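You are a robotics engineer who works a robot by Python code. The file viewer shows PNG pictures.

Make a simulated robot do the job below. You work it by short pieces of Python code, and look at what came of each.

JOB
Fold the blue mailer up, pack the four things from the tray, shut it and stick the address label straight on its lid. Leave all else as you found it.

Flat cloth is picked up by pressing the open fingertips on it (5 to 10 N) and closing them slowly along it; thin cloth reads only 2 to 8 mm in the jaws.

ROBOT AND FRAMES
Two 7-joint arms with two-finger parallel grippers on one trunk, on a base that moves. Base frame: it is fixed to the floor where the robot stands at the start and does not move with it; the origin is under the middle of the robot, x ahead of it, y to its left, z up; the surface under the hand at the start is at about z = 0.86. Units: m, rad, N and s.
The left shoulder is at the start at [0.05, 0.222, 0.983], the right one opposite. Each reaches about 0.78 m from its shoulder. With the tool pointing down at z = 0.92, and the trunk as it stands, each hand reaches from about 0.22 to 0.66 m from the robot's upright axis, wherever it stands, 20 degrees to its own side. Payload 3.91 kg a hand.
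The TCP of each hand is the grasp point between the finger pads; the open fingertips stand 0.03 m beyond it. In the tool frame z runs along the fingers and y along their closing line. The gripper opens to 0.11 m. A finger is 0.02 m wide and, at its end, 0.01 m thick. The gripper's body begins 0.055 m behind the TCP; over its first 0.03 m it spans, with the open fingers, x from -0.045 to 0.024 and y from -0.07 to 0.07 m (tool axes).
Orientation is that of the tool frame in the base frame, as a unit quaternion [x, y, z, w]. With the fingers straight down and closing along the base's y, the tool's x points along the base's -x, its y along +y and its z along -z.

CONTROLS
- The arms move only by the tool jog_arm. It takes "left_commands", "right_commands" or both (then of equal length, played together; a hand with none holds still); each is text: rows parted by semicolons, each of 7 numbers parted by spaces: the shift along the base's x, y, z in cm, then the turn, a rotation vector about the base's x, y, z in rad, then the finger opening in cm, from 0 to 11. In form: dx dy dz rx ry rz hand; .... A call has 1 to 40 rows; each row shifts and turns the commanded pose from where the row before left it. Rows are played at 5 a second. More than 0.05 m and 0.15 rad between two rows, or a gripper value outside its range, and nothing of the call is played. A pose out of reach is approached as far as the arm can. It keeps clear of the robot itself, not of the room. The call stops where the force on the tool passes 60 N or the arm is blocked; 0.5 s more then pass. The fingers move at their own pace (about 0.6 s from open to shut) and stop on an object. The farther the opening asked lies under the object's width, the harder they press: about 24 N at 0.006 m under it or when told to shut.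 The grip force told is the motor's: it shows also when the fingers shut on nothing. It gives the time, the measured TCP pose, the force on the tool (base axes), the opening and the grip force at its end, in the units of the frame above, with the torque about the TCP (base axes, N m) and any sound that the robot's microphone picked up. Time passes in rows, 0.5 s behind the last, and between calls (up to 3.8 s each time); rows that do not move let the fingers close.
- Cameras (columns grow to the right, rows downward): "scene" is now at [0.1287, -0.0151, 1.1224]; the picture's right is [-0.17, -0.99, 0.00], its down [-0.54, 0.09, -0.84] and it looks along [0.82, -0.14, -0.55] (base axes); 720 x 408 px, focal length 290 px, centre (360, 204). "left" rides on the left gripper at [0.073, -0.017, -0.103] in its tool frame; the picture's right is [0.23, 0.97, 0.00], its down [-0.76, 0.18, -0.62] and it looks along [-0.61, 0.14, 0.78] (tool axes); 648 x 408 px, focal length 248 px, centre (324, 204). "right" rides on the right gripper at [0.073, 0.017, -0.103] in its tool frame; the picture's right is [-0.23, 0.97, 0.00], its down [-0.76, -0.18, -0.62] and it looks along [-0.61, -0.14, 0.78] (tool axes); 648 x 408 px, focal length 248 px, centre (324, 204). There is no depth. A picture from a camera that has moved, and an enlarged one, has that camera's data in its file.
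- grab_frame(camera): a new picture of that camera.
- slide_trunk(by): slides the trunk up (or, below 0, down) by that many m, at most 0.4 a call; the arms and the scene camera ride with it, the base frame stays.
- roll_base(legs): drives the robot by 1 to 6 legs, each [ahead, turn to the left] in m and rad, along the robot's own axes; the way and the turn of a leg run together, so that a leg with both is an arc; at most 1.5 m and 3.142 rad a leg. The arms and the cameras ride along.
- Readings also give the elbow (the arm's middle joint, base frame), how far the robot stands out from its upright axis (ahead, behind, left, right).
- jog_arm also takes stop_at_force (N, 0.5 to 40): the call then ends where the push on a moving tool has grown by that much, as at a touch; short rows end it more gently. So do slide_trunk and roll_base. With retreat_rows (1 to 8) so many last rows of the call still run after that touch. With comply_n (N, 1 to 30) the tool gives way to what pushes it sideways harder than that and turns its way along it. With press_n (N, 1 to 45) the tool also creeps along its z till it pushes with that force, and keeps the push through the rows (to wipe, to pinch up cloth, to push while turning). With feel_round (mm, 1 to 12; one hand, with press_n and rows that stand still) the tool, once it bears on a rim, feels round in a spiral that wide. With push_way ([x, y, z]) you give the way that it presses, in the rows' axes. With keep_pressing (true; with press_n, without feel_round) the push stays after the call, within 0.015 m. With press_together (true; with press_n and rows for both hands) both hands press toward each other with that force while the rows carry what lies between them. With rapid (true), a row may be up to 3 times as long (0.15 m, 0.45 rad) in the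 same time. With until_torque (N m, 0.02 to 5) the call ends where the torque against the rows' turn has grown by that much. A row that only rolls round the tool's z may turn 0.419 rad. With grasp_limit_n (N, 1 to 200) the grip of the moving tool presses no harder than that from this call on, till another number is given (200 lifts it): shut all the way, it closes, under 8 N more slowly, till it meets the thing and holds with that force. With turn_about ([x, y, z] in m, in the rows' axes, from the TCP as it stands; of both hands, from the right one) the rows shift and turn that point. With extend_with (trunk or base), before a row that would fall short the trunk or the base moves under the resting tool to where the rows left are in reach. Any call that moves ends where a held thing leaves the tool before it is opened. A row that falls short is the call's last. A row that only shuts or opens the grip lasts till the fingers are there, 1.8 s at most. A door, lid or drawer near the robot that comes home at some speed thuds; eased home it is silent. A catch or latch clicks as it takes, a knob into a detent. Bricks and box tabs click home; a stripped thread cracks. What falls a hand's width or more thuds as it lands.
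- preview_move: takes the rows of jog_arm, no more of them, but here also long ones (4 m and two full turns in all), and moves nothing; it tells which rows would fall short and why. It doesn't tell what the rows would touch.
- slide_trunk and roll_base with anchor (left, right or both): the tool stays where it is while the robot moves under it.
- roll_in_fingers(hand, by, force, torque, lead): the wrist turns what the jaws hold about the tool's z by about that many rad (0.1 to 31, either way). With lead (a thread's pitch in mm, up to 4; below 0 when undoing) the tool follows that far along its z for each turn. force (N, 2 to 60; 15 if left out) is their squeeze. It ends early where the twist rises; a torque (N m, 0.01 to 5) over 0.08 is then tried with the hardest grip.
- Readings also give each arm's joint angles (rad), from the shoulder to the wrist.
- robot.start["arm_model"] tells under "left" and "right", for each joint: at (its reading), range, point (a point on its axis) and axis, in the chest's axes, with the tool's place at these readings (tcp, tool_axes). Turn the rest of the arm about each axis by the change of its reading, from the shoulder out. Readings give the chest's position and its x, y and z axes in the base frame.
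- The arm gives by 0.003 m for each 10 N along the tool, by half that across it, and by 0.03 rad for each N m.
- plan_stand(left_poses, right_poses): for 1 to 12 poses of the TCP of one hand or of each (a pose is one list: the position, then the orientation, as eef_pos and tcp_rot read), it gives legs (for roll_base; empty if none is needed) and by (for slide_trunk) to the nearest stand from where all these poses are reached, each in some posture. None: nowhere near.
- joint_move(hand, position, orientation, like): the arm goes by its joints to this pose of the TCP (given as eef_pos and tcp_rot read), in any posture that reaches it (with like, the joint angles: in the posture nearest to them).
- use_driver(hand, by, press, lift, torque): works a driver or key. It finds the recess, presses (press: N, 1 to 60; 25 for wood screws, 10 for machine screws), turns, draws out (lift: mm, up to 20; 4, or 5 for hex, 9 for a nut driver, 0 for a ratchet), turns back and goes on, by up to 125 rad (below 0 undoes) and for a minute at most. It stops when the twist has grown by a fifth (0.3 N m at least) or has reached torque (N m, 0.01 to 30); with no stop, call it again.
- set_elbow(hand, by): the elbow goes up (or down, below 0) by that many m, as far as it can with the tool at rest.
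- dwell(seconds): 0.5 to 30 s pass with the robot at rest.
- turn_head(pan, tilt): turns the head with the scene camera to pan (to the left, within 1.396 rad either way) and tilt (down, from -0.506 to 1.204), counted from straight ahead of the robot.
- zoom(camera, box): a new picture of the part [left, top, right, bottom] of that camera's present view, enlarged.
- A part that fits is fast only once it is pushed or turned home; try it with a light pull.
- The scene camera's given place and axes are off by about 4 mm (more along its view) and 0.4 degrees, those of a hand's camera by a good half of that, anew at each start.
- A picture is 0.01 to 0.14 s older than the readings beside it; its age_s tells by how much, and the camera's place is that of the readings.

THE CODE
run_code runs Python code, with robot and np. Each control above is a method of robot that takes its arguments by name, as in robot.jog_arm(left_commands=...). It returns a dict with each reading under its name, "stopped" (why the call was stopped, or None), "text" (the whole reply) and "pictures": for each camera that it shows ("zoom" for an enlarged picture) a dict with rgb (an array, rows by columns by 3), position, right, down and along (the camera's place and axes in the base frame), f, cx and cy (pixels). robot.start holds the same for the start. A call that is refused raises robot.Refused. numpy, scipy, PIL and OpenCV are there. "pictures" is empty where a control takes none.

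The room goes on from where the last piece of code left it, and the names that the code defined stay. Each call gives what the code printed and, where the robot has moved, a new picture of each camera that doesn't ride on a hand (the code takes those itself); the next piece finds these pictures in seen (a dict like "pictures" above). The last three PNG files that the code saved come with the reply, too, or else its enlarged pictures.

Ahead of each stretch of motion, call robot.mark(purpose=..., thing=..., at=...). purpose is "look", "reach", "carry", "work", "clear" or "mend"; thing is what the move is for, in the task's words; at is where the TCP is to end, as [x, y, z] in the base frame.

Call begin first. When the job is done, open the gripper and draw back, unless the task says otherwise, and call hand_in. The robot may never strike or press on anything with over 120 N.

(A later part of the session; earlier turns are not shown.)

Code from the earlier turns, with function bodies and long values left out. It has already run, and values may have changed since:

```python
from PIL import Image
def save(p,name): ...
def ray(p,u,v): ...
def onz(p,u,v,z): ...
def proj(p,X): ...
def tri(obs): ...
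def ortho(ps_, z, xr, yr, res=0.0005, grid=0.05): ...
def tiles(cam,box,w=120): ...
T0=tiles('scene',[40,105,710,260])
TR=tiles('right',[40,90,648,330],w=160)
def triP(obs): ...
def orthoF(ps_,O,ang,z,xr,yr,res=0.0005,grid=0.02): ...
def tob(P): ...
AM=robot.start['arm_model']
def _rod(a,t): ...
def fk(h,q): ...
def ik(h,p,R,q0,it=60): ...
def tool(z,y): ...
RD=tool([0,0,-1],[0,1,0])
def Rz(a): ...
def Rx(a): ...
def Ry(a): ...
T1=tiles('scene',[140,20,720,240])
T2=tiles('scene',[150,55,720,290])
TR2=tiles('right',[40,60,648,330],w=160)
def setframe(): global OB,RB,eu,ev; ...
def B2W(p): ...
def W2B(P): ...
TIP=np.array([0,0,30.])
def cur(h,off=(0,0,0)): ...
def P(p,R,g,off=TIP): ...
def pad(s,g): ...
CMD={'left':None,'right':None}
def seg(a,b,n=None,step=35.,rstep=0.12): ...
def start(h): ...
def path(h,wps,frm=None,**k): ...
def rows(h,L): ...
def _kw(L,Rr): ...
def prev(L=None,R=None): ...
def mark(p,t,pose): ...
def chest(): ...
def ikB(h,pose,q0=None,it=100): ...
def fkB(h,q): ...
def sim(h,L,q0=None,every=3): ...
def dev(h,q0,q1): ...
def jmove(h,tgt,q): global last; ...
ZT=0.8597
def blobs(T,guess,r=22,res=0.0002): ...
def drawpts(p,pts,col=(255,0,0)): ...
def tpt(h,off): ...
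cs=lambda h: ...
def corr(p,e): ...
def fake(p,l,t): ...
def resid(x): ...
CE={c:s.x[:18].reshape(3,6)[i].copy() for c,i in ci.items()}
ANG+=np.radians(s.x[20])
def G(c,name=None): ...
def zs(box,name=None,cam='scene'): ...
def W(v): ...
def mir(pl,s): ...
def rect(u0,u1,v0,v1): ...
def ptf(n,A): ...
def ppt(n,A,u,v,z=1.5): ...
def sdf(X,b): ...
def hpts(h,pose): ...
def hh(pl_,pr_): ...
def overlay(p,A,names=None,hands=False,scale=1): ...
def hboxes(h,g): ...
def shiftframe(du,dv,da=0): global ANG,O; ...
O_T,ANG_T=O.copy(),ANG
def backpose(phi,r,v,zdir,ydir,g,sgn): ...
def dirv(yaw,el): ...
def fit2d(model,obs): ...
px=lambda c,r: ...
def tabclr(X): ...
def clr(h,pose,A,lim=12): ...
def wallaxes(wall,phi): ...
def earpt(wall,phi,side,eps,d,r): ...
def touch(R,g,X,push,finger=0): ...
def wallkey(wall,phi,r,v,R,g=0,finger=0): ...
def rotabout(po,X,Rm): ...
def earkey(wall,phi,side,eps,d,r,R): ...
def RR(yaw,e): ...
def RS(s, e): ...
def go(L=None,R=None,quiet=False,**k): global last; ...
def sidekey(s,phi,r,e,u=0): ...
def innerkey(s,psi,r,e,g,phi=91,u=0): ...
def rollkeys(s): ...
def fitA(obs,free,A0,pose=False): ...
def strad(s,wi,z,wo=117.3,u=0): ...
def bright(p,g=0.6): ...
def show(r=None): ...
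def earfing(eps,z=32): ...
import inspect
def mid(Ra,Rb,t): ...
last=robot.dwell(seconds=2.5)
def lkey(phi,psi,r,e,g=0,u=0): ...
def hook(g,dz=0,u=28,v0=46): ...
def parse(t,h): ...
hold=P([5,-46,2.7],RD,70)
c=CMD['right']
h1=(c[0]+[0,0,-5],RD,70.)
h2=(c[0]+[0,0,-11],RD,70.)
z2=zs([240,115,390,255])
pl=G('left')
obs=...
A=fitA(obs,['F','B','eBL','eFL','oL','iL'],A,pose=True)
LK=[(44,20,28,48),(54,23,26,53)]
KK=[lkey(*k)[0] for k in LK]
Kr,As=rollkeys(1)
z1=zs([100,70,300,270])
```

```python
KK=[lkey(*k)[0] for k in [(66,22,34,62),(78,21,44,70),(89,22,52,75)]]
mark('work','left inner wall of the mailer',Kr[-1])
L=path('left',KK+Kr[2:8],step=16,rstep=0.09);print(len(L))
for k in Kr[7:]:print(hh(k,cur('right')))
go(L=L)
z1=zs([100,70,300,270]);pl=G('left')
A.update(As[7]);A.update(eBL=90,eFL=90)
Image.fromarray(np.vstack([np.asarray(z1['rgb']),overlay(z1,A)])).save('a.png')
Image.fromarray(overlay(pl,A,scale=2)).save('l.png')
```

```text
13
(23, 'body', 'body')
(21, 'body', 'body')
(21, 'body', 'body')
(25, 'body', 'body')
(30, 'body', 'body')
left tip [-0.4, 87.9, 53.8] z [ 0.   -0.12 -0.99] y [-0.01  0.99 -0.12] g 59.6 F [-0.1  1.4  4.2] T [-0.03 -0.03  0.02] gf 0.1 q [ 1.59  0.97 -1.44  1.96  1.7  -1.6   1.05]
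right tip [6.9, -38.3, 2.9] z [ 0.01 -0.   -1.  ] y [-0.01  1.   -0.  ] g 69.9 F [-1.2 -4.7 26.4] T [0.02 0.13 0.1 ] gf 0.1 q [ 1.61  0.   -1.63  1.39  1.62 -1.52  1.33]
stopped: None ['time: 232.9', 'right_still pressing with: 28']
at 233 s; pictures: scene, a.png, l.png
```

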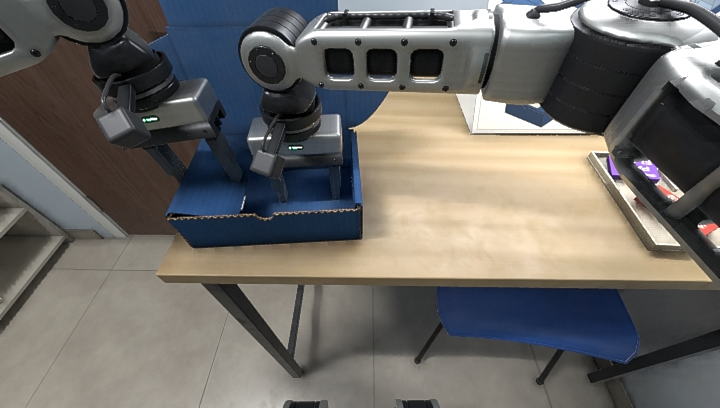

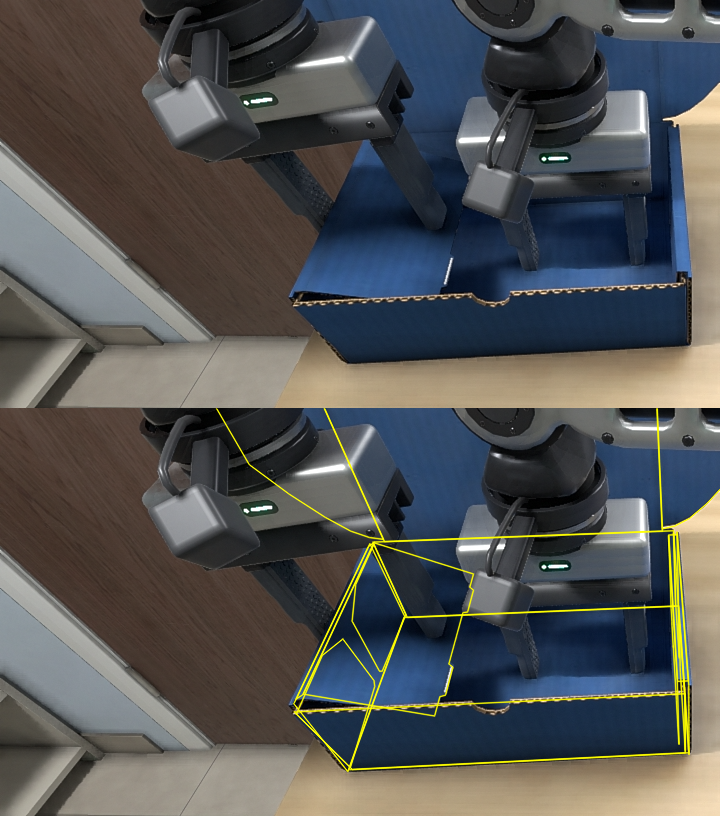

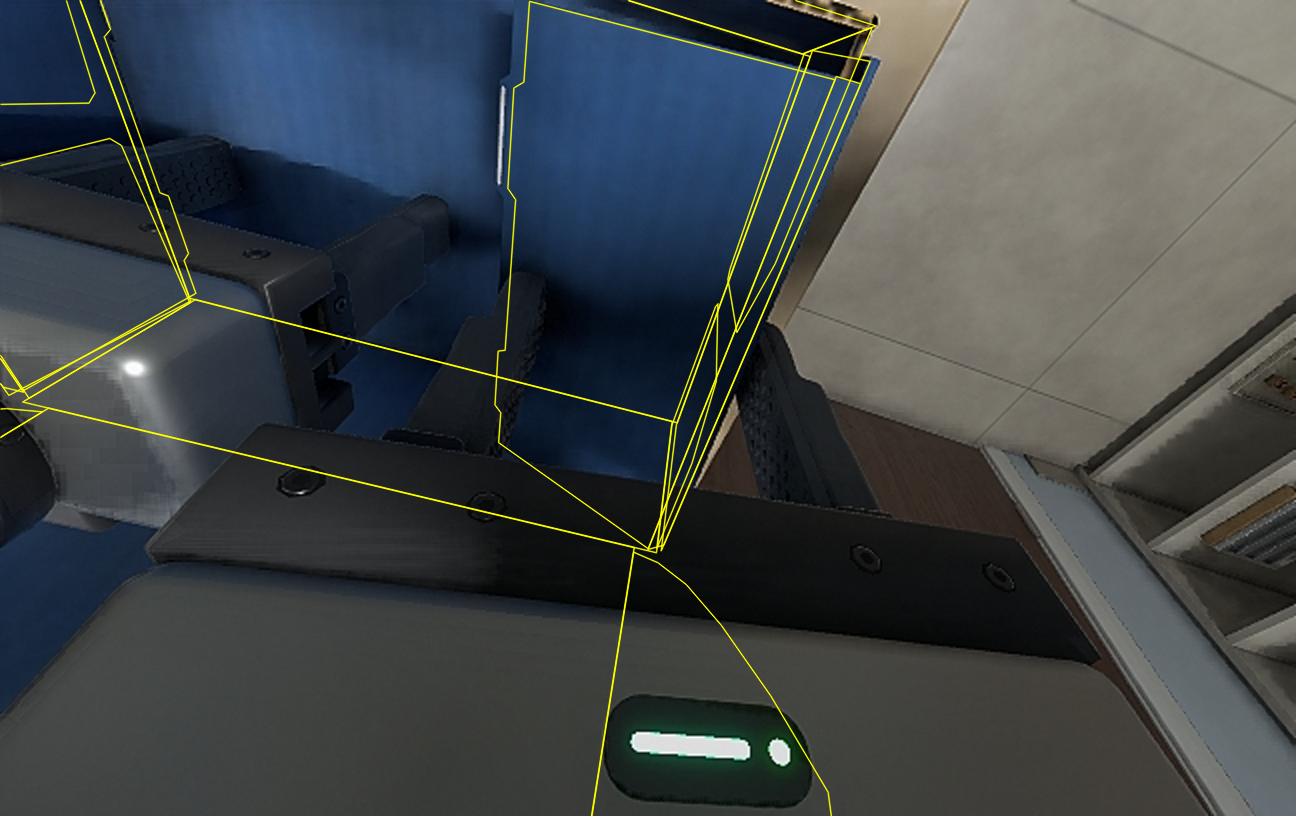

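```python
L=path('left',[Kr[8],Kr[9],strad(1,82,33),strad(1,89,33)],step=7,rstep=0.09);print(len(L),[round(w[2]) for w in L])
go(L=L,stop_at_force=14)
z1=zs([120,110,300,260]);pl=G('left','l.png')
A.update(As[10])
Image.fromarray(np.vstack([np.asarray(z1['rgb']),overlay(z1,A)])).save('a.png')
```

```text
6 [56, 53, 48, 43, 35, 28]
left tip [-0.8, 101.7, 33.3] z [-0.    0.01 -1.  ] y [-0.01  1.    0.01] g 29.4 F [ 0.7 11.5  4.9] T [ 0.05  0.05 -0.02] gf 7.4 q [ 1.58  0.94 -1.49  1.96  1.61 -1.66  1.08]
right tip [6.9, -38.4, 2.9] z [ 0.01 -0.   -1.  ] y [-0.01  1.   -0.  ] g 69.9 F [-2.  -5.7 27.3] T [0.06 0.13 0.04] gf 0.1 q [ 1.61  0.   -1.63  1.39  1.62 -1.52  1.33]
stopped: stopped in row 6 (left hand): the force on the tool changed by as much as was asked; the commanded pose now lies on the row's line, as far along as the tool got ['time: 234.6', 'right_still pressing with: 28']
at 235 s; pictures: scene, l.png, a.png
```

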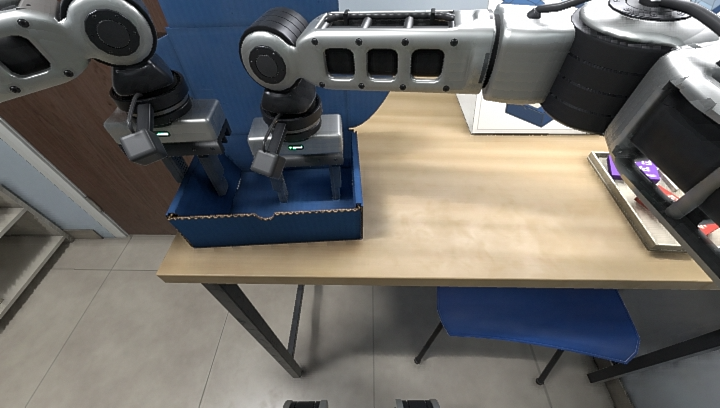

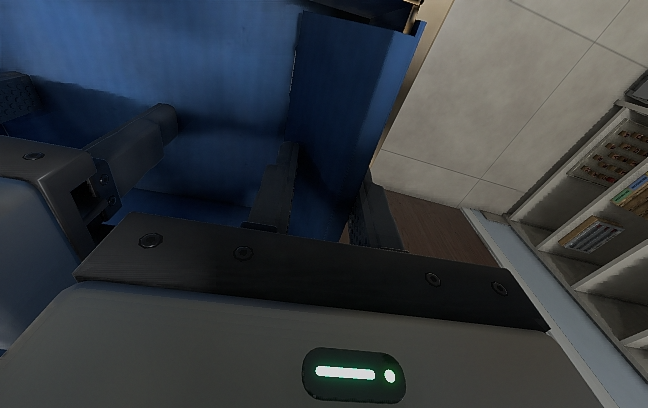

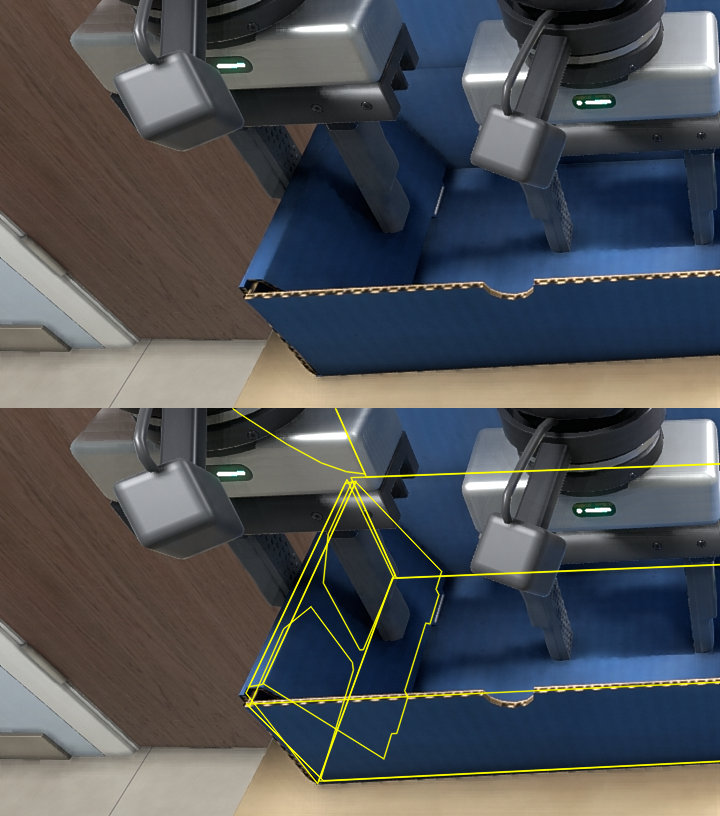

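```python
print(np.round(CMD['left'][0]+CMD['left'][1]@TIP,1))
L=[strad(1,wi,33,wo=118) for wi in (92,96,100,104)];L+= [L[-1]]
go(L=L)
z1=zs([120,110,300,260]);pl=G('left','l.png')
save(z1,'a.png')
```

```text
[-0.9 98.8 31.4]
left tip [-1.0, 107.6, 34.6] z [-0.   -0.02 -1.  ] y [ 0.01  1.   -0.02] g 18.5 F [-4.2 -1.2  4.3] T [-0.53  0.02  0.07] gf 18.7 q [ 1.57  0.97 -1.48  1.96  1.62 -1.64  1.03]
right tip [7.0, -38.3, 2.9] z [ 0.01 -0.   -1.  ] y [-0.01  1.   -0.  ] g 69.9 F [-0.3 -3.6 26.4] T [-0.03  0.12  0.01] gf 0.0 q [ 1.61  0.   -1.63  1.39  1.61 -1.52  1.33]
stopped: None ['time: 235.9', 'right_still pressing with: 28']
at 236 s; pictures: scene, l.png, a.png
```

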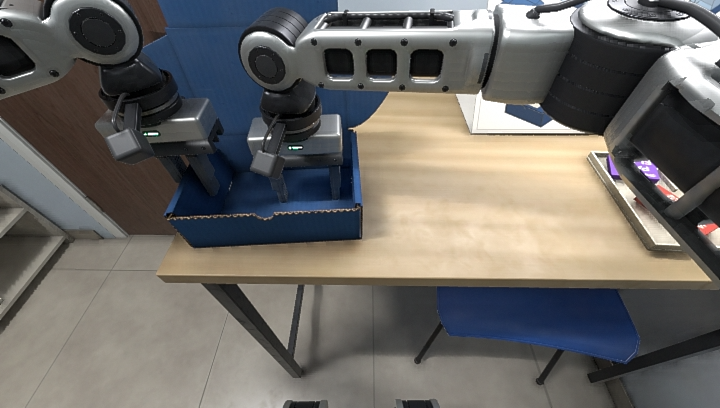

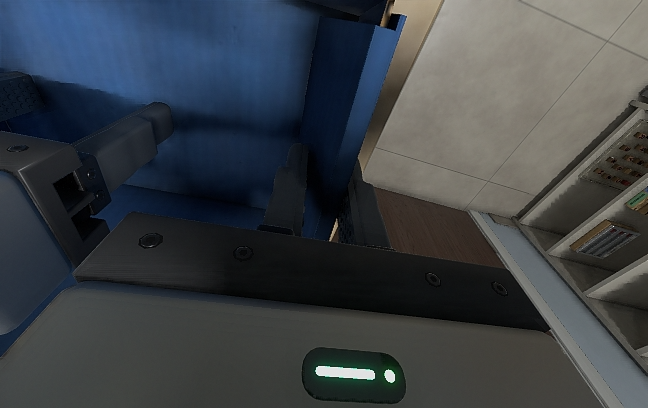

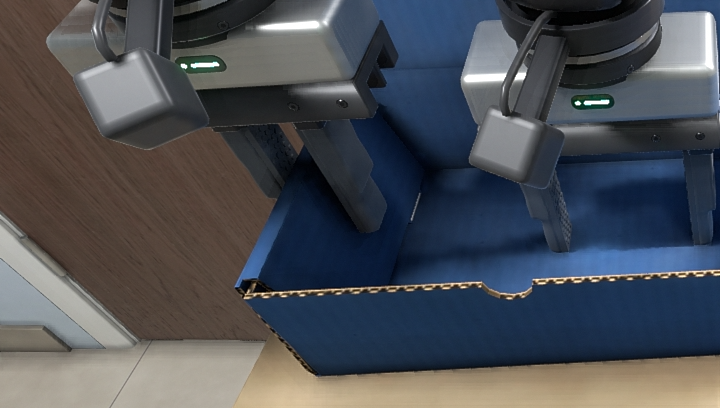

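```python
za=zs([145,185,215,225]);zb=zs([290,0,450,100],cam='left');zc=zs([185,150,265,215])
Image.fromarray(np.vstack([np.asarray(za['rgb']),np.asarray(zc['rgb'])])).save('a.png')
im=bright(zb);print(type(im),getattr(im,'shape',None))
def br(p,g=0.6): return (255*(np.asarray(p['rgb'])/255.)**g).astype(np.uint8)
Image.fromarray(br(zb)).save('b.png')
Image.fromarray(np.vstack([br(za),br(zc)])).save('a.png')
```

```text
<class 'dict'> None
at 236 s; pictures: b.png, a.png
```

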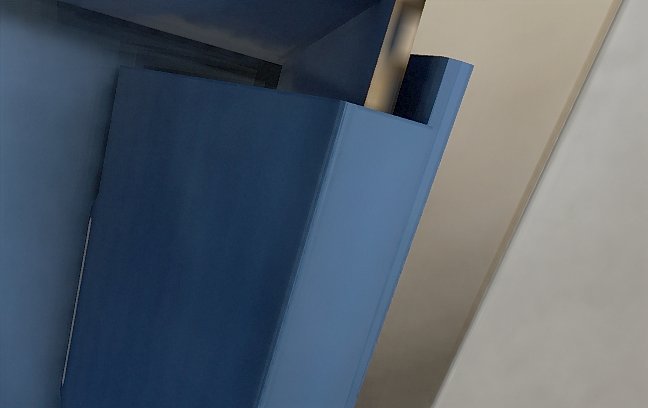

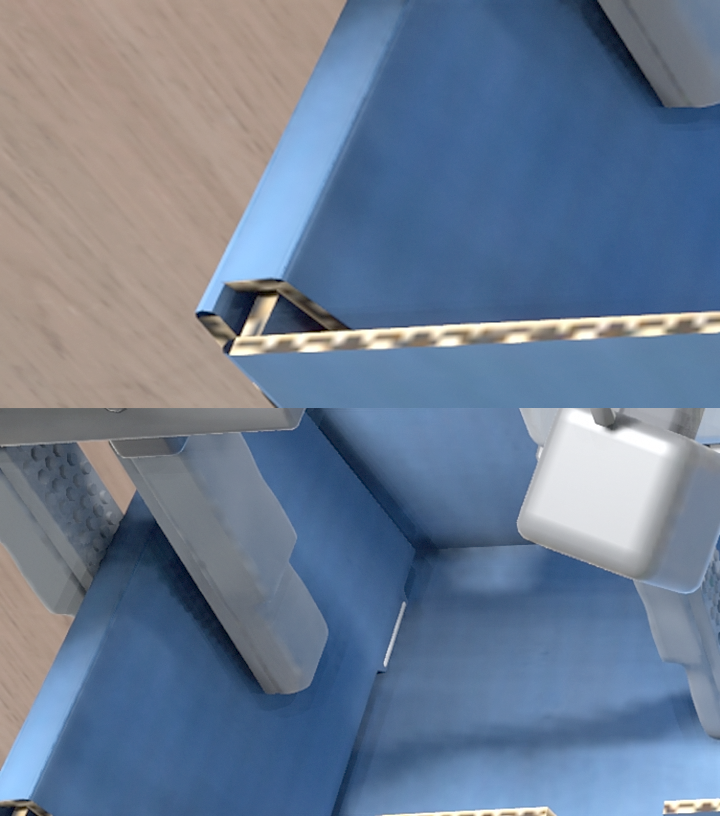

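```python
L=[P([0,111.5,35],RD,9),P([0,112,36],RD,5),P([0,112,36],RD,5),P([0,112,36],RD,5)]
go(L=L)
za=zs([145,185,215,225]);zb=zs([290,0,450,100],cam='left');zc=zs([185,150,265,215])
Image.fromarray(br(zb)).save('b.png')
Image.fromarray(np.vstack([br(za),br(zc)])).save('a.png')
```

```text
left off by [-0.7 -2.5 -0.1]
left tip [-1.0, 107.8, 34.6] z [-0.   -0.02 -1.  ] y [ 0.    1.   -0.02] g 18.2 F [-0.5 -3.5 -2.9] T [-0.52 -0.05  0.05] gf 17.8 q [ 1.57  0.98 -1.48  1.96  1.62 -1.64  1.03]
right tip [7.0, -38.3, 2.9] z [ 0.01 -0.   -1.  ] y [-0.01  1.   -0.  ] g 69.9 F [-1.8 -3.8 26.9] T [-0.04  0.16  0.01] gf 0.0 q [ 1.61  0.   -1.63  1.39  1.62 -1.52  1.33]
stopped: None ['time: 236.8', 'right_still pressing with: 28']
at 237 s; pictures: scene, b.png, a.png
```

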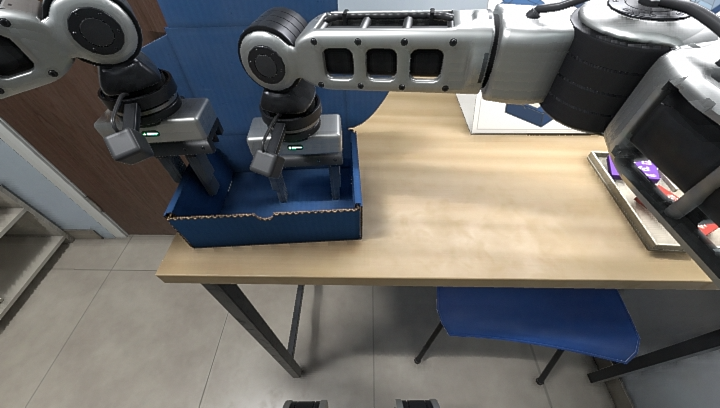

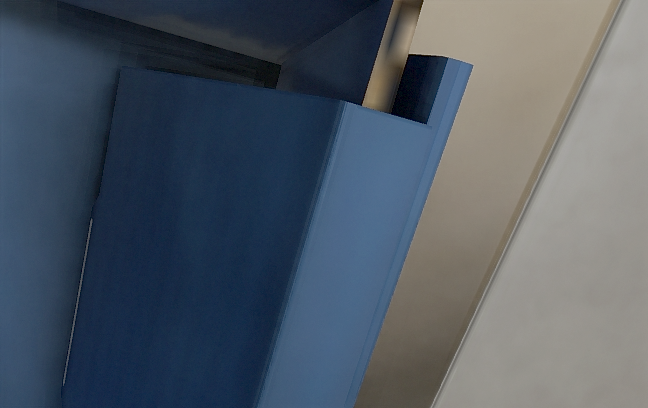

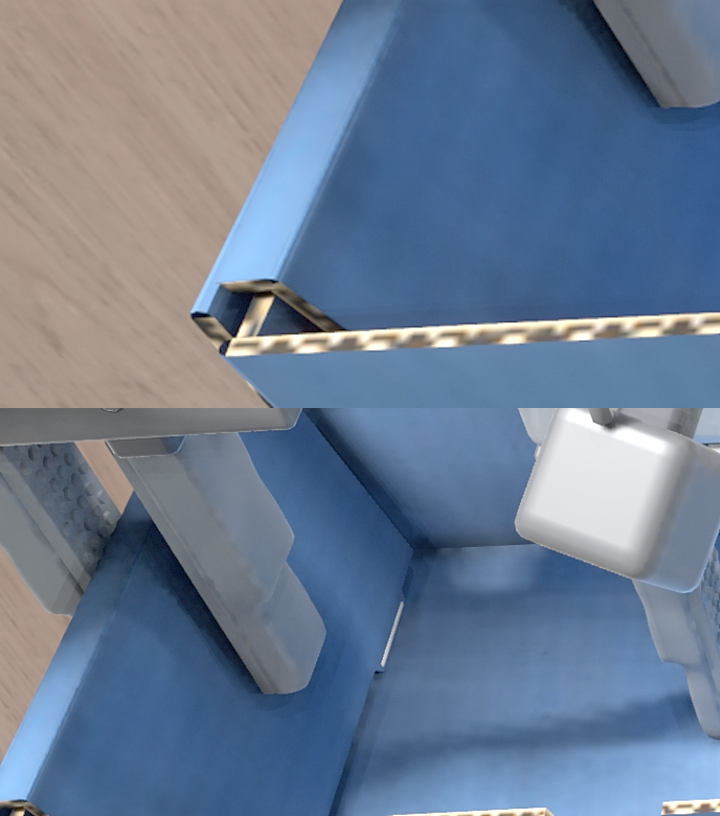

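```python
def oz(p,uv,z): return np.round(W2B(onz(p,uv[0],uv[1],ZT+z/1000)),1)
def onu(p,uv,u):
    d=np.array(p['along'])+np.array(p['right'])*(uv[0]-p['cx'])/p['f']+np.array(p['down'])*(uv[1]-p['cy'])/p['f']
    o=W2B(p['position']);d=RB.T@d;return np.round(o+d*(u-o[0])/d[0],1)
print('tab',oz(zc,(402,194),3),oz(zc,(383,260),3),'ftab',oz(zb,(91,218),3),oz(zb,(63,383),3))
print('inner corner',onu(zc,(412,145),68.5),onu(zb,(122,68),-68.5))
print('za outer',onu(za,(193,316),-75.5),'strip',onu(za,(222,285),-72),onu(za,(275,280),-72),'Fcorner',onu(za,(226,350),-80.5))
print('zb outer',onu(zb,(473,64),-75.5),onu(zb,(448,56),-75.5),'strip',onu(zb,(430,125),-72),onu(zb,(342,101),-72))
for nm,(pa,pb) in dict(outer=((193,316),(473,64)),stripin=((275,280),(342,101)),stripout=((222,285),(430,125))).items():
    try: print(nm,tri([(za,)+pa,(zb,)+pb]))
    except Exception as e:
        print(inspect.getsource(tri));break
A.update(oL=89,sL=80,iL=86)
Image.fromarray(np.vstack([overlay(za,A),overlay(zc,A)])).save('a.png');Image.fromarray(overlay(zb,A)).save('b.png')
```

```text
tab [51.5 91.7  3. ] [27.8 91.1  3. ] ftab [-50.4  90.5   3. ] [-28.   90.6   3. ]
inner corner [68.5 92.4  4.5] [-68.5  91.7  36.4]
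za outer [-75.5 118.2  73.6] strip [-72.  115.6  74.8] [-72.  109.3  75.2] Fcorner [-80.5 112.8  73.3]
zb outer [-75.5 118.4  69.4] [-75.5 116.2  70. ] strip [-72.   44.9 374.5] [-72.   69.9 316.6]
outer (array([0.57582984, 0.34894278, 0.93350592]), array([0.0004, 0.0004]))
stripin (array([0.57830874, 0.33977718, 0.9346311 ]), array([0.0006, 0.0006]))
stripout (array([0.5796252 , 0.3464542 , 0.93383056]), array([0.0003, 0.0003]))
at 237 s; pictures: a.png, b.png
```

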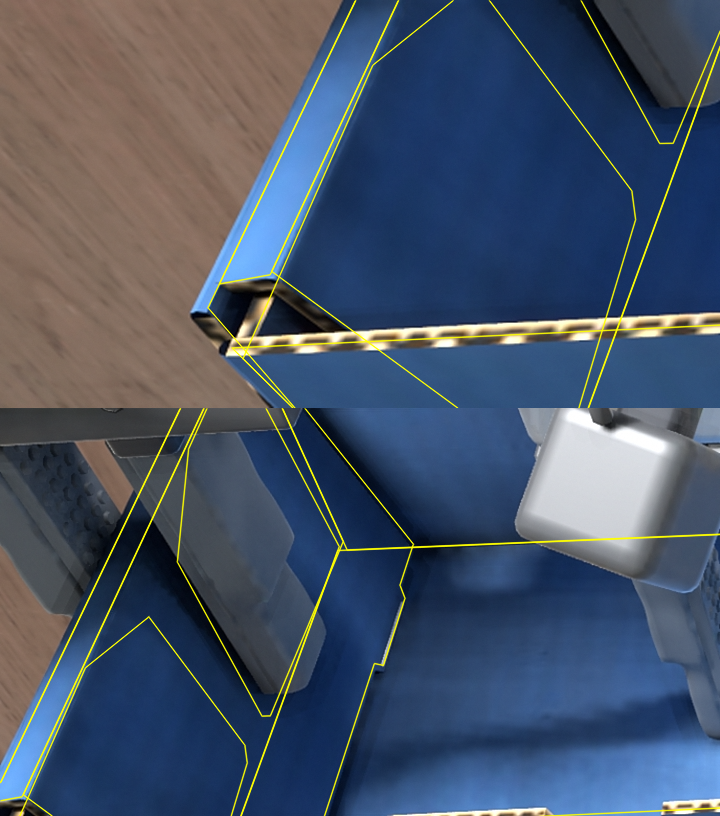

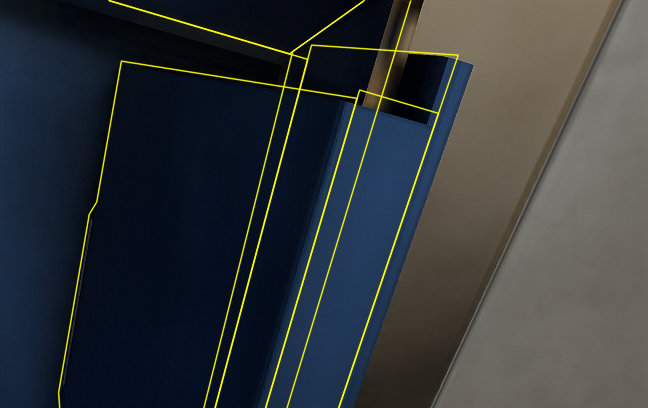

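```python
CMD['left']=P([0,112,36],RD,5)
L=[P([0,113.5,36.5],RD,0),P([0,115,37],RD,0),P([0,115,37],RD,0),P([0,115,37],RD,0)]
go(L=L,grasp_limit_n=200)
za=zs([145,185,215,225]);zc=zs([185,150,265,215])
Image.fromarray(np.vstack([br(za),br(zc)])).save('a.png')
```

```text
left tip [-0.4, 113.1, 37.8] z [-0.   -0.01 -1.  ] y [ 0.    1.   -0.01] g 9.1 F [-1.  -3.4 -0.5] T [-0.18 -0.    0.05] gf 23.7 q [ 1.57  0.98 -1.47  1.96  1.62 -1.66  1.03]
right tip [7.1, -37.9, 2.9] z [ 0.01 -0.   -1.  ] y [-0.  1. -0.] g 70.2 F [-0.9 -1.6 26.6] T [-0.05  0.1   0.  ] gf 0.1 q [ 1.61  0.   -1.63  1.39  1.61 -1.52  1.33]
stopped: None ['time: 238.3', 'right_still pressing with: 28']
at 238 s; pictures: scene, a.png
```

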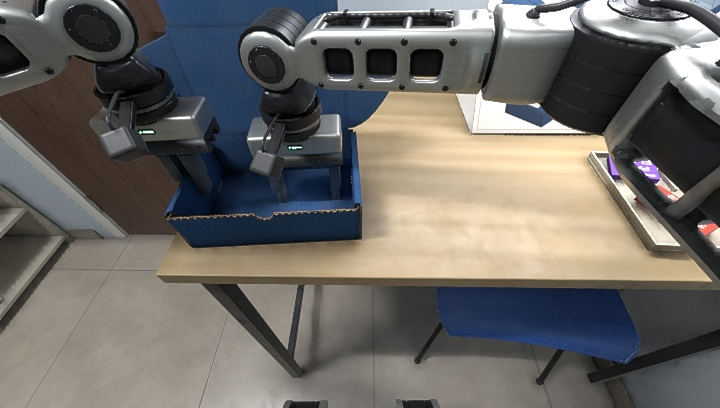

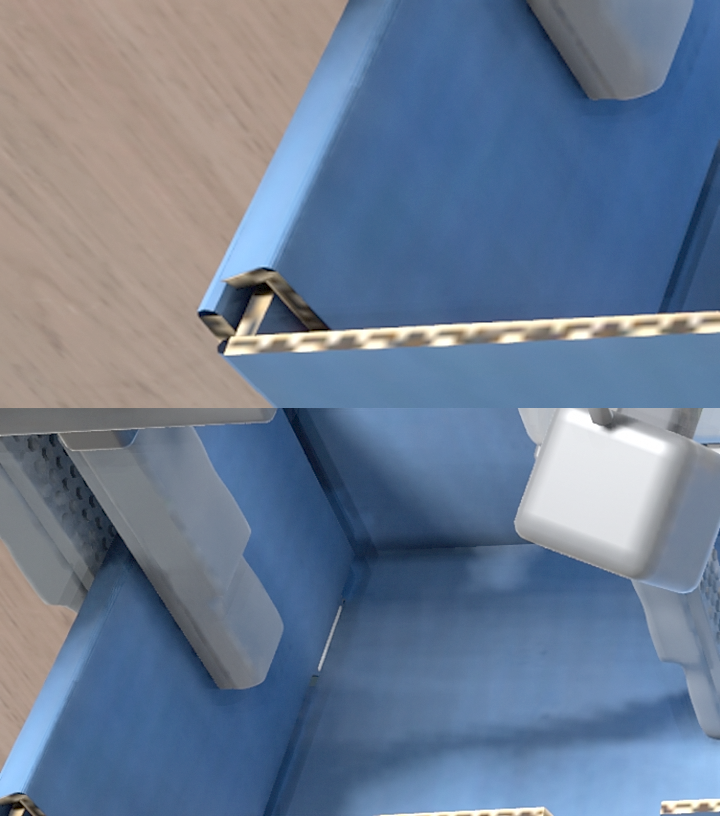

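```python
A.update(oL=90,sL=90,iL=90)
Rp=Ry(-29)@RD
for u in(25,32,38):
    po=P([u,112.5,13],Rp,9.4);print(u,clr('left',po,A,lim=12),hh(po,cur('right')))
print(hboxes('left',9.4))
p1=P([0,112.6,37],RD,14);p2=P([32,112.6,17.5],Rp,14)
L=path('left',[p1,p2],step=12,rstep=0.09);prev(L=L)
for w in L:print(np.round(w[0]+w[1]@TIP),clr('left',w,A,lim=1.5))
```

```text
25 ['f+/base 6', 'f-/base 5', 'f+/eFL 4', 'f-/eFL 3', 'body/eFL 3', 'f+/eBL 4', 'f-/eBL 3', 'f+/oL 1', 'f-/oL 5', 'body/oL -0', 'f+/sL 1', 'f-/sL -1', 'body/sL -1', 'f+/iL 8', 'f-/iL -1', 'body/iL -1', 'f+/table 8', 'f-/table 8'] (36, 'body', 'body')
32 ['f+/base 6', 'f-/base 6', 'f+/eFL 4', 'f-/eFL 3', 'body/eFL 5', 'f+/eBL 4', 'f-/eBL 3', 'f+/oL 1', 'f-/oL 5', 'body/oL 0', 'f+/sL 1', 'f-/sL -1', 'body/sL -1', 'f+/iL 8', 'f-/iL -1', 'body/iL -1', 'f+/table 8', 'f-/table 8'] (36, 'body', 'body')
38 ['f+/base 6', 'f-/base 5', 'f+/eFL 8', 'f-/eFL 7', 'body/eFL 7', 'f+/eBL 4', 'f-/eBL 3', 'f+/oL 1', 'f-/oL 5', 'body/oL 0', 'f+/sL 1', 'f-/sL -1', 'body/sL -1', 'f+/iL 8', 'f-/iL -1', 'body/iL -1', 'f+/table 8', 'f-/table 8'] (36, 'body', 'body')
{'f+': [(-10, 10, 4.7, 14.7, -5, 30), (-11, 11, 4.7, 20.7, -45, -5)], 'f-': [(-10, 10, -14.7, -4.7, -5, 30), (-11, 11, -20.7, -4.7, -45, -5)], 'body': [(-23, 23, -57, 57, -106, -55), (-15, 15, 4.7, 20.7, -72, -45), (-15, 15, -20.7, -4.7, -72, -45)], 'xbox': [(-45, -23, -35, 35, -110, -60)], 'wrist': [(-35, 35, -35, 35, -150, -106), (-42, 42, -42, 42, -232, -150)], 'cam': [(60, 93, -34, -2, -128, -94), (30, 75, -23.0, 5.0, -142, -112)]}
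preview(7): every row is in reach
[  0. 113.  37.] ['f-/sL 1', 'f-/iL 1']
[  5. 113.  33.] ['f-/sL 1', 'f-/iL 1']
[ 11. 113.  30.] ['f-/sL 1', 'f-/iL 1']
[ 16. 113.  26.] ['f-/sL 1', 'f-/iL 1']
[ 22. 113.  23.] ['f-/sL 1', 'f-/iL 1']
[ 27. 113.  20.] ['f-/sL 1', 'f-/iL 1']
[ 32. 113.  18.] ['f-/sL 1', 'body/sL 1', 'f-/iL 1', 'body/iL 1']
at 238 s; pictures: scene
```

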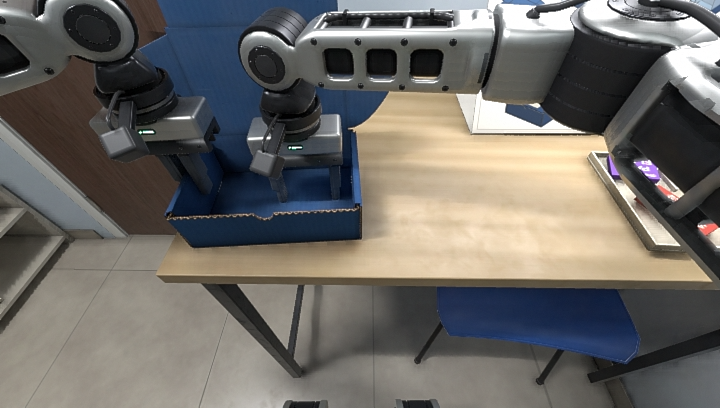

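```python
CMD['left']=P([0,115,37],RD,0)
p1=P([0,112.6,37],RD,13);p2=P([36,112.4,17.5],Rp,13);p3=(p2[0],Rp,0.)
mark('work','left inner wall of the mailer',p2)
go(L=[p1]+path('left',[p2],frm=p1,step=12,rstep=0.09)+[p3])
za=zs([145,185,215,225]);zc=zs([185,150,265,215])
Image.fromarray(np.vstack([br(za),br(zc)])).save('a.png')
```

```text
left tip [36.4, 114.7, 18.5] z [ 0.49 -0.   -0.87] y [ 0.  1. -0.] g 8.6 F [-1.   3.6  1.3] T [0.11 0.06 0.02] gf 23.7 q [ 1.47  1.11 -1.52  2.25  1.03 -1.39  1.24]
right tip [7.1, -38.0, 2.9] z [ 0.01 -0.   -1.  ] y [-0.  1. -0.] g 70.2 F [-2.5 -2.1 26.5] T [-0.06  0.14 -0.01] gf 0.0 q [ 1.61  0.   -1.63  1.39  1.62 -1.52  1.33]
stopped: None ['time: 240.6', 'right_still pressing with: 28']
at 241 s; pictures: scene, a.png
```

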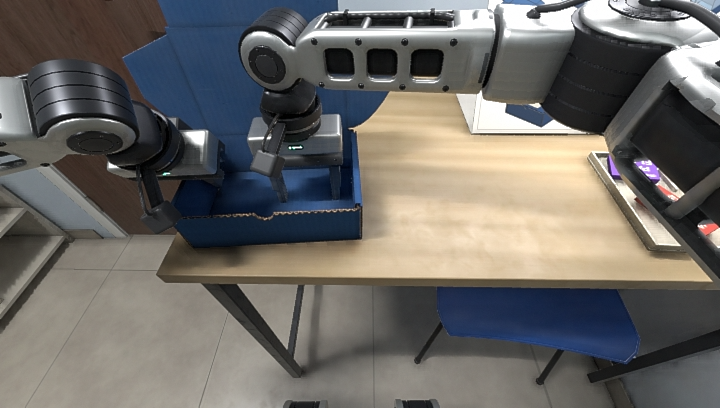

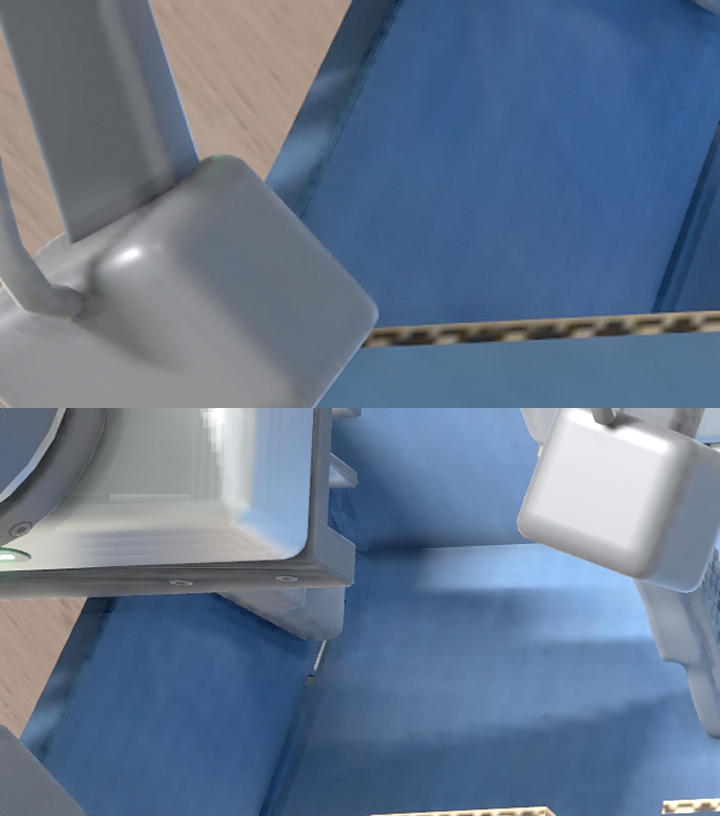

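```python
c=CMD['left'];b=(c[0]+[0,1.5,-4],Rp,0.);b2=(c[0]+[0,1.5,-8],Rp,0.)
go(L=[b,b2]+[b2]*7,press_n=42,push_way=[0,0,-1],grasp_limit_n=12)
zc=zs([185,150,265,215]);pl=G('left','l.png')
Image.fromarray(br(zc)).save('a.png')
```

```text
left tip [36.6, 113.3, 12.1] z [ 0.48  0.   -0.87] y [-0.  1.  0.] g 9.4 F [-2.3  4.  38.9] T [0.24 1.14 0.22] gf 11.6 q [ 1.44  1.1  -1.52  2.24  1.01 -1.38  1.24]
right tip [7.0, -37.9, 2.9] z [ 0.01  0.   -1.  ] y [-0.  1.  0.] g 70.2 F [ 2.5  0.8 27.1] T [-0.13  0.09 -0.01] gf 0.0 q [ 1.61  0.   -1.64  1.39  1.61 -1.51  1.33]
stopped: None ['time: 242.6', 'right_still pressing with: 28', 'heard: click, click']
at 243 s; pictures: scene, l.png, a.png
```

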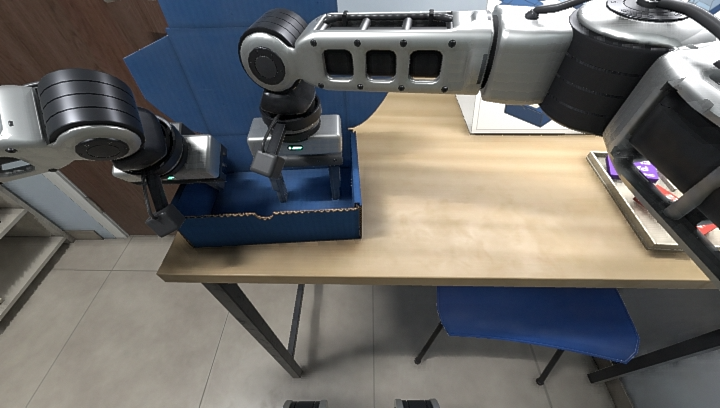

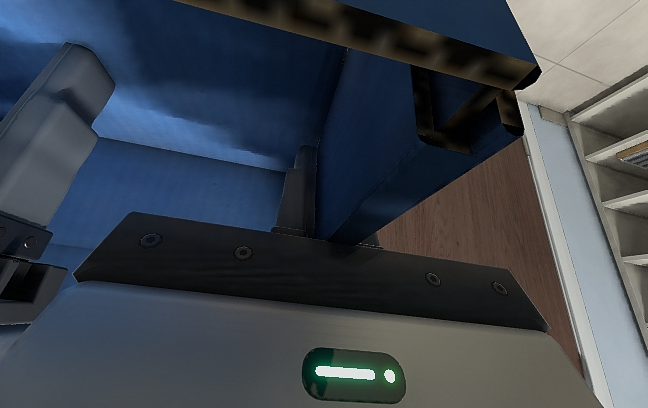

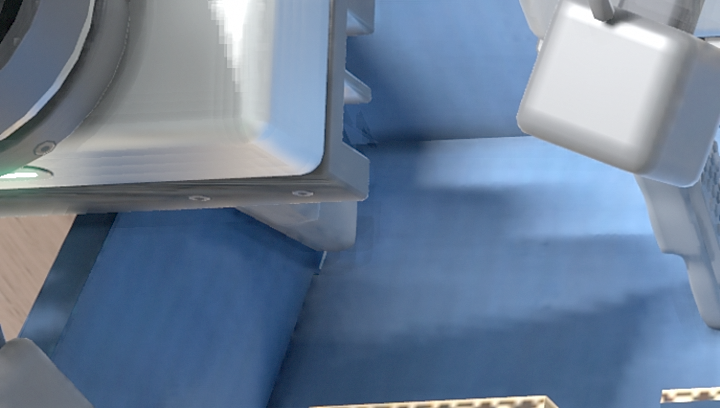

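```python
am=robot.start['arm_model']
for h in('left','right'):
    print(h,[ (np.round(j['range'],2).tolist()) for j in (am[h]['joints'] if 'joints' in am[h] else am[h])] if not isinstance(am[h],dict) or 'joints' in am[h] else {k:v for k,v in am[h].items() if k=='range'})
print(last['text'])
def T2B(u,v,z=0): 
    c,s=np.cos(ANG_T),np.sin(ANG_T);return W2B([O_T[0]+(c*u-s*v)/1000,O_T[1]+(s*u+c*v)/1000,ZT+z/1000])
def B2T(p):
    w=B2W(p);c,s=np.cos(ANG_T),np.sin(ANG_T);d=(w[:2]-O_T)*1000;return np.array([c*d[0]+s*d[1],-s*d[0]+c*d[1],(w[2]-ZT)*1000])
print(B2T([0,0,0]),np.degrees(ANG-ANG_T))
```

```text
left {'range': [[-1.15192, 2.96706], [-0.40143, 2.56563], [-2.56563, 2.56563], [0.03491, 2.51327], [-2.86234, 2.86234], [-2.00713, 2.00713], [-3.00197, 3.00197]]}
right {'range': [[-1.15192, 2.96706], [-0.40143, 2.56563], [-2.56563, 2.56563], [0.03491, 2.51327], [-2.86234, 2.86234], [-2.00713, 2.00713], [-3.00197, 3.00197]]}
time: 242.6
left_eef_pos: [0.6711, 0.3273, 0.898]
left_tcp_rot: [0.086, 0.964, -0.022, 0.249]
left_ft_force: [-0.9, 5.4, 41.6]
left_mean force: [-1.53, 4.38, 38.88]
left_wrist_torque: [0.44, 1.08, 0.22]
left_gripper_width: 0.0094
left_finger_force: 11.6
left_joint angles: [1.438, 1.103, -1.517, 2.244, 1.014, -1.375, 1.239]
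left_elbow: [0.5059, 0.6219, 1.0664]
right_eef_pos: [0.6291, 0.1812, 0.8926]
right_tcp_rot: [0.087, 0.996, 0.0, 0.006]
right_ft_force: [3.0, 1.7, 26.4]
right_mean force: [2.62, 0.3, 27.06]
right_still pressing with: 28
right_wrist_torque: [-0.11, 0.11, -0.01]
right_gripper_width: 0.0702
right_finger_force: 0.0
right_joint angles: [1.609, 0.0, -1.635, 1.386, 1.611, -1.511, 1.33]
right_elbow: [0.493, -0.076, 1.0971]
left joints allow a turn about the tool's z of: [4.538, -2.618]
trunk travel left (down, up): [-0.328, 0.154]
robot x, y, heading: [0.2024, 0.2, -0.223]
stands out: [0.465, 0.293, 0.537, 0.293]
chest position: [0.1982, 0.2004, 1.0862]
chest axes: [[0.9745, -0.2245, 0.0045], [0.2245, 0.9745, 0.0014], [-0.0047, -0.0003, 1.0]]
head pan, tilt: [-0.002, 0.869]
heard: click, click
[-27.38948557 122.94732883   0.        ] 3.8006589436585125
at 243 s; pictures: none, as the robot has not moved
```

```python
def onpanel(n,Aa,u,v,z,zd,xd,g):
    Rp_,tp=ptf(n,Aa);zd=np.array(zd,float);zd/=np.linalg.norm(zd);xd=np.array(xd,float);xd-=zd*(xd@zd);xd/=np.linalg.norm(xd)
    return P(Rp_@np.array([u,v,z])+tp,Rp_@np.column_stack([xd,np.cross(zd,xd),zd]),g)
def flapkey(s,th,al,g=0,r=98,d=44,gam=30,cam=1,A0=None):
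    n='fL' if s>0 else 'fR';Aa=dict(A0 or A,lid=th,fL=al,fR=al);c,sn=np.cos(np.radians(gam)),np.sin(np.radians(gam))
    return onpanel(n,Aa,147+r,s*(103.5+d),1.5,(-c,-s*sn,0),(cam*sn,-cam*s*c,0),g),Aa
def tuckkey(s,th,be,g=0,d=40,vin=74,cam=1,tilt=0,A0=None):
    Aa=dict(A0 or A,lid=th,tuck=be);c,sn=np.cos(np.radians(tilt)),np.sin(np.radians(tilt))
    return onpanel('tuck',Aa,291.5+d,s*vin,1.5,(-sn,-s*c,0),(-cam,0,0),g),Aa
def sh(po,du,dv,da=0): 
    Rr=Rz(da);return (Rr@po[0]+[du,dv,0],Rr@po[1],po[2])
def margin(h,q):
    rg=np.array(AM[h]['range']);return np.minimum(q-rg[:,0],rg[:,1]-q).min()
def run(h,L,q0):
    q=q0;out=[]
    for w in L:
        q,e=ikB(h,w,q);out.append((q,e))
    return out
A.update(lid=1,tuck=56,oL=90,sL=90,iL=90)
seq=[(2,0),(2,30),(3,60),(5,90),(20,96),(35,96),(50,94)]
qL=[1.58,0.97,-1.47,1.96,1.62,-1.66,1.03];qR=[1.61,0.0,-1.63,1.39,1.62,-1.52,1.33]
for (du,dv) in[(60,-20),(70,-60),(110,-40)]:
  for gam in(30,):
    for cam in(1,-1):
        for s,h,q0 in((1,'left',qL),(-1,'right',qR)):
            L=[sh(flapkey(s,t,a,gam=gam,cam=cam)[0],du,dv,-3.8) for t,a in seq]
            o=run(h,L[3::-1],q0)[::-1];o+=run(h,L[4:],o[-1][0])
            print((du,dv),gam,cam,h,'err',np.round([e for q,e in o],3),'marg',np.round([margin(h,q) for q,e in o],2))
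            if (du,dv)==(70,-60):
                for q,e in o[::3]:print('      ',np.round(q,2),np.round(fkB(h,q)[2][3]),np.round(fkB(h,q)[2][5]))
```

```text
(60, -20) 30 1 left err [0.    0.055 0.071 0.058 0.063 0.    0.015] marg [0.   0.   0.   0.   0.   0.01 0.  ]
(60, -20) 30 1 right err [0.176 0.062 0.    0.    0.    0.    0.   ] marg [0.   0.   0.61 0.5  0.46 0.35 0.16]
(60, -20) 30 -1 left err [0.    0.    0.    0.    0.    0.    0.014] marg [0.19 0.47 0.58 0.44 0.27 0.03 0.  ]
(60, -20) 30 -1 right err [0. 0. 0. 0. 0. 0. 0.] marg [0.45 0.67 0.66 0.47 0.43 0.32 0.14]
(70, -60) 30 1 left err [0.    0.032 0.072 0.053 0.009 0.006 0.   ] marg [0. 0. 0. 0. 0. 0. 0.]
       [ 1.89 -0.23  1.73  0.82 -1.4  -2.01  1.11] [-83.  62. 315.] [171. 191. 363.]
       [ 0.93 -0.4   0.12  1.81 -0.48 -2.01  2.89] [-134.   -0.   78.] [ 11.  45. 324.]
       [-0.04 -0.37 -0.2   2.5  -0.31 -1.13  3.  ] [-356.   11.  -50.] [-161.   48.  160.]
(70, -60) 30 1 right err [0.224 0.09  0.    0.    0.    0.    0.   ] marg [0.   0.   0.51 0.52 0.49 0.33 0.17]
       [ 1.28  0.63 -0.75  1.66  1.56 -1.69 -3.  ] [-145. -494.  170.] [  28. -338.  340.]
       [ 1.98  0.39 -1.63  1.71  1.42 -1.49 -1.8 ] [-125. -426.  337.] [ -22. -158.  358.]
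       [ 1.91  0.18 -2.1   2.27  0.45 -1.84 -0.83] [-100. -369.  315.] [-173. -137.  160.]
(70, -60) 30 -1 left err [0. 0. 0. 0. 0. 0. 0.] marg [0.22 0.5  0.58 0.43 0.34 0.11 0.02]
       [ 1.7   0.55 -1.25  0.82  1.9  -1.78 -1.18] [-94. 252. 266.] [171. 191. 363.]
       [ 1.78  0.74 -1.39  1.85  1.32 -1.58  1.07] [-126.  300.  278.] [ -8.  49. 358.]
       [ 1.48  0.89 -1.8   2.5  -0.04 -1.61  1.77] [-150.  334.  204.] [-161.   48.  160.]
(70, -60) 30 -1 right err [0. 0. 0. 0. 0. 0. 0.] marg [0.41 0.65 0.66 0.49 0.45 0.33 0.15]
       [ 1.72  0.43 -1.35  0.98  1.97 -1.6  -0.91] [-112. -439.  273.] [ 137. -323.  363.]
       [ 1.94  0.39 -1.58  1.71  1.39 -1.52  1.34] [-122. -427.  328.] [ -22. -158.  358.]
       [ 1.87  0.21 -2.07  2.27  0.41 -1.86  2.27] [ -98. -376.  303.] [-173. -137.  160.]
(110, -40) 30 1 left err [0.009 0.    0.032 0.024 0.    0.    0.   ] marg [0.   0.   0.   0.   0.   0.   0.02]
(110, -40) 30 1 right err [0.259 0.104 0.    0.    0.    0.    0.   ] marg [0.   0.   0.43 0.57 0.56 0.48 0.3 ]
(110, -40) 30 -1 left err [0.009 0.    0.    0.    0.    0.    0.   ] marg [0.   0.46 0.59 0.48 0.48 0.23 0.13]
(110, -40) 30 -1 right err [0. 0. 0. 0. 0. 0. 0.] marg [0.35 0.64 0.68 0.53 0.52 0.44 0.27]
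at 243 s; pictures: none, as the robot has not moved
```

```python
for n in['T0','T1','T2','TR','TR2']:
    T=globals()[n];print(n,type(T),len(T),np.round(T[0]['position'],3),T[0]['rgb'].shape,round(T[0]['f']),list(T[0].keys()))
print(CE)
TRc=[corr(p,CE['right']) for p in TR];TR2c=[corr(p,CE['right']) for p in TR2];T1c=[corr(p,CE['scene']) for p in T1];T2c=[corr(p,CE['scene']) for p in T2];T0c=[corr(p,CE['scene']) for p in T0]
ims=[orthoF(T,O_T,ANG_T,0.885,(-0.13,0.13),(-0.72,-0.34),res=0.0007,grid=0.04) for T in(TRc,TR2c,T1c,T2c)]
Image.fromarray(np.vstack([np.hstack(ims[:2]),np.hstack(ims[2:])])).save('a.png')
```

```text
T0 <class 'list'> 21 [ 0.129 -0.015  1.122] (408, 720, 3) 1742 ['position', 'right', 'down', 'along', 'f', 'cx', 'cy', 'age_s', 'rgb']
T1 <class 'list'> 24 [ 0.118 -0.     1.195] (408, 720, 3) 1742 ['position', 'right', 'down', 'along', 'f', 'cx', 'cy', 'age_s', 'rgb']
T2 <class 'list'> 24 [0.318 0.174 1.195] (408, 720, 3) 1742 ['position', 'right', 'down', 'along', 'f', 'cx', 'cy', 'age_s', 'rgb']
TR <class 'list'> 15 [ 0.248 -0.32   1.205] (408, 648, 3) 1004 ['position', 'right', 'down', 'along', 'f', 'cx', 'cy', 'age_s', 'rgb']
TR2 <class 'list'> 15 [ 0.375 -0.166  1.305] (408, 648, 3) 1004 ['position', 'right', 'down', 'along', 'f', 'cx', 'cy', 'age_s', 'rgb']
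{'scene': array([ 0.90593671, -1.26353146,  0.53630642,  0.03118136,  0.04124997,
        0.44664679]), 'left': array([-0.7210075 , -1.28797374,  1.81420518, -0.04078594,  0.47116418,
        0.41201005]), 'right': array([ 5.10556464, -1.42785937,  4.3376761 , -0.22893146,  0.50772134,
        0.26252794])}
at 243 s; pictures: a.png
```

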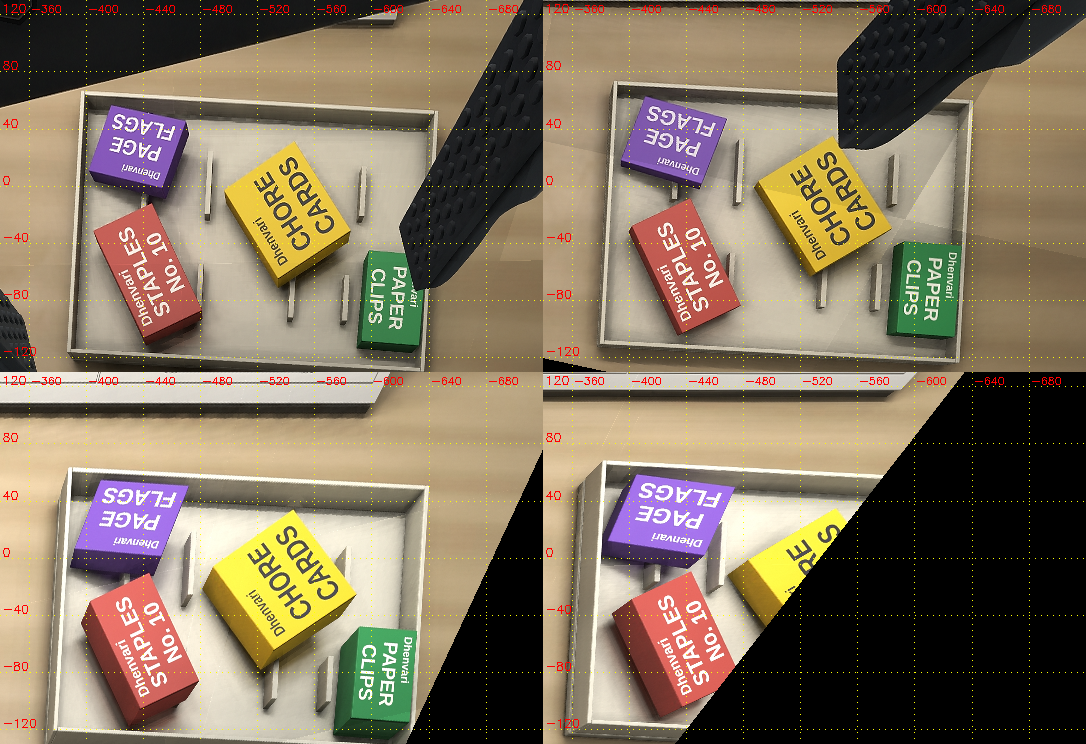

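```python
XR=(-0.135,0.085);YR=(-0.66,-0.365);RES=0.00028
ims=[orthoF(T,O_T,ANG_T,0.885,XR,YR,res=RES,grid=0) for T in(TRc,TR2c,T1c,T2c)]
for i,n in enumerate('abc'):Image.fromarray(ims[i]).save(n+'.png')
print(ims[0].shape)
```

```text
(786, 1054, 3)
at 243 s; pictures: a.png, b.png, c.png
```

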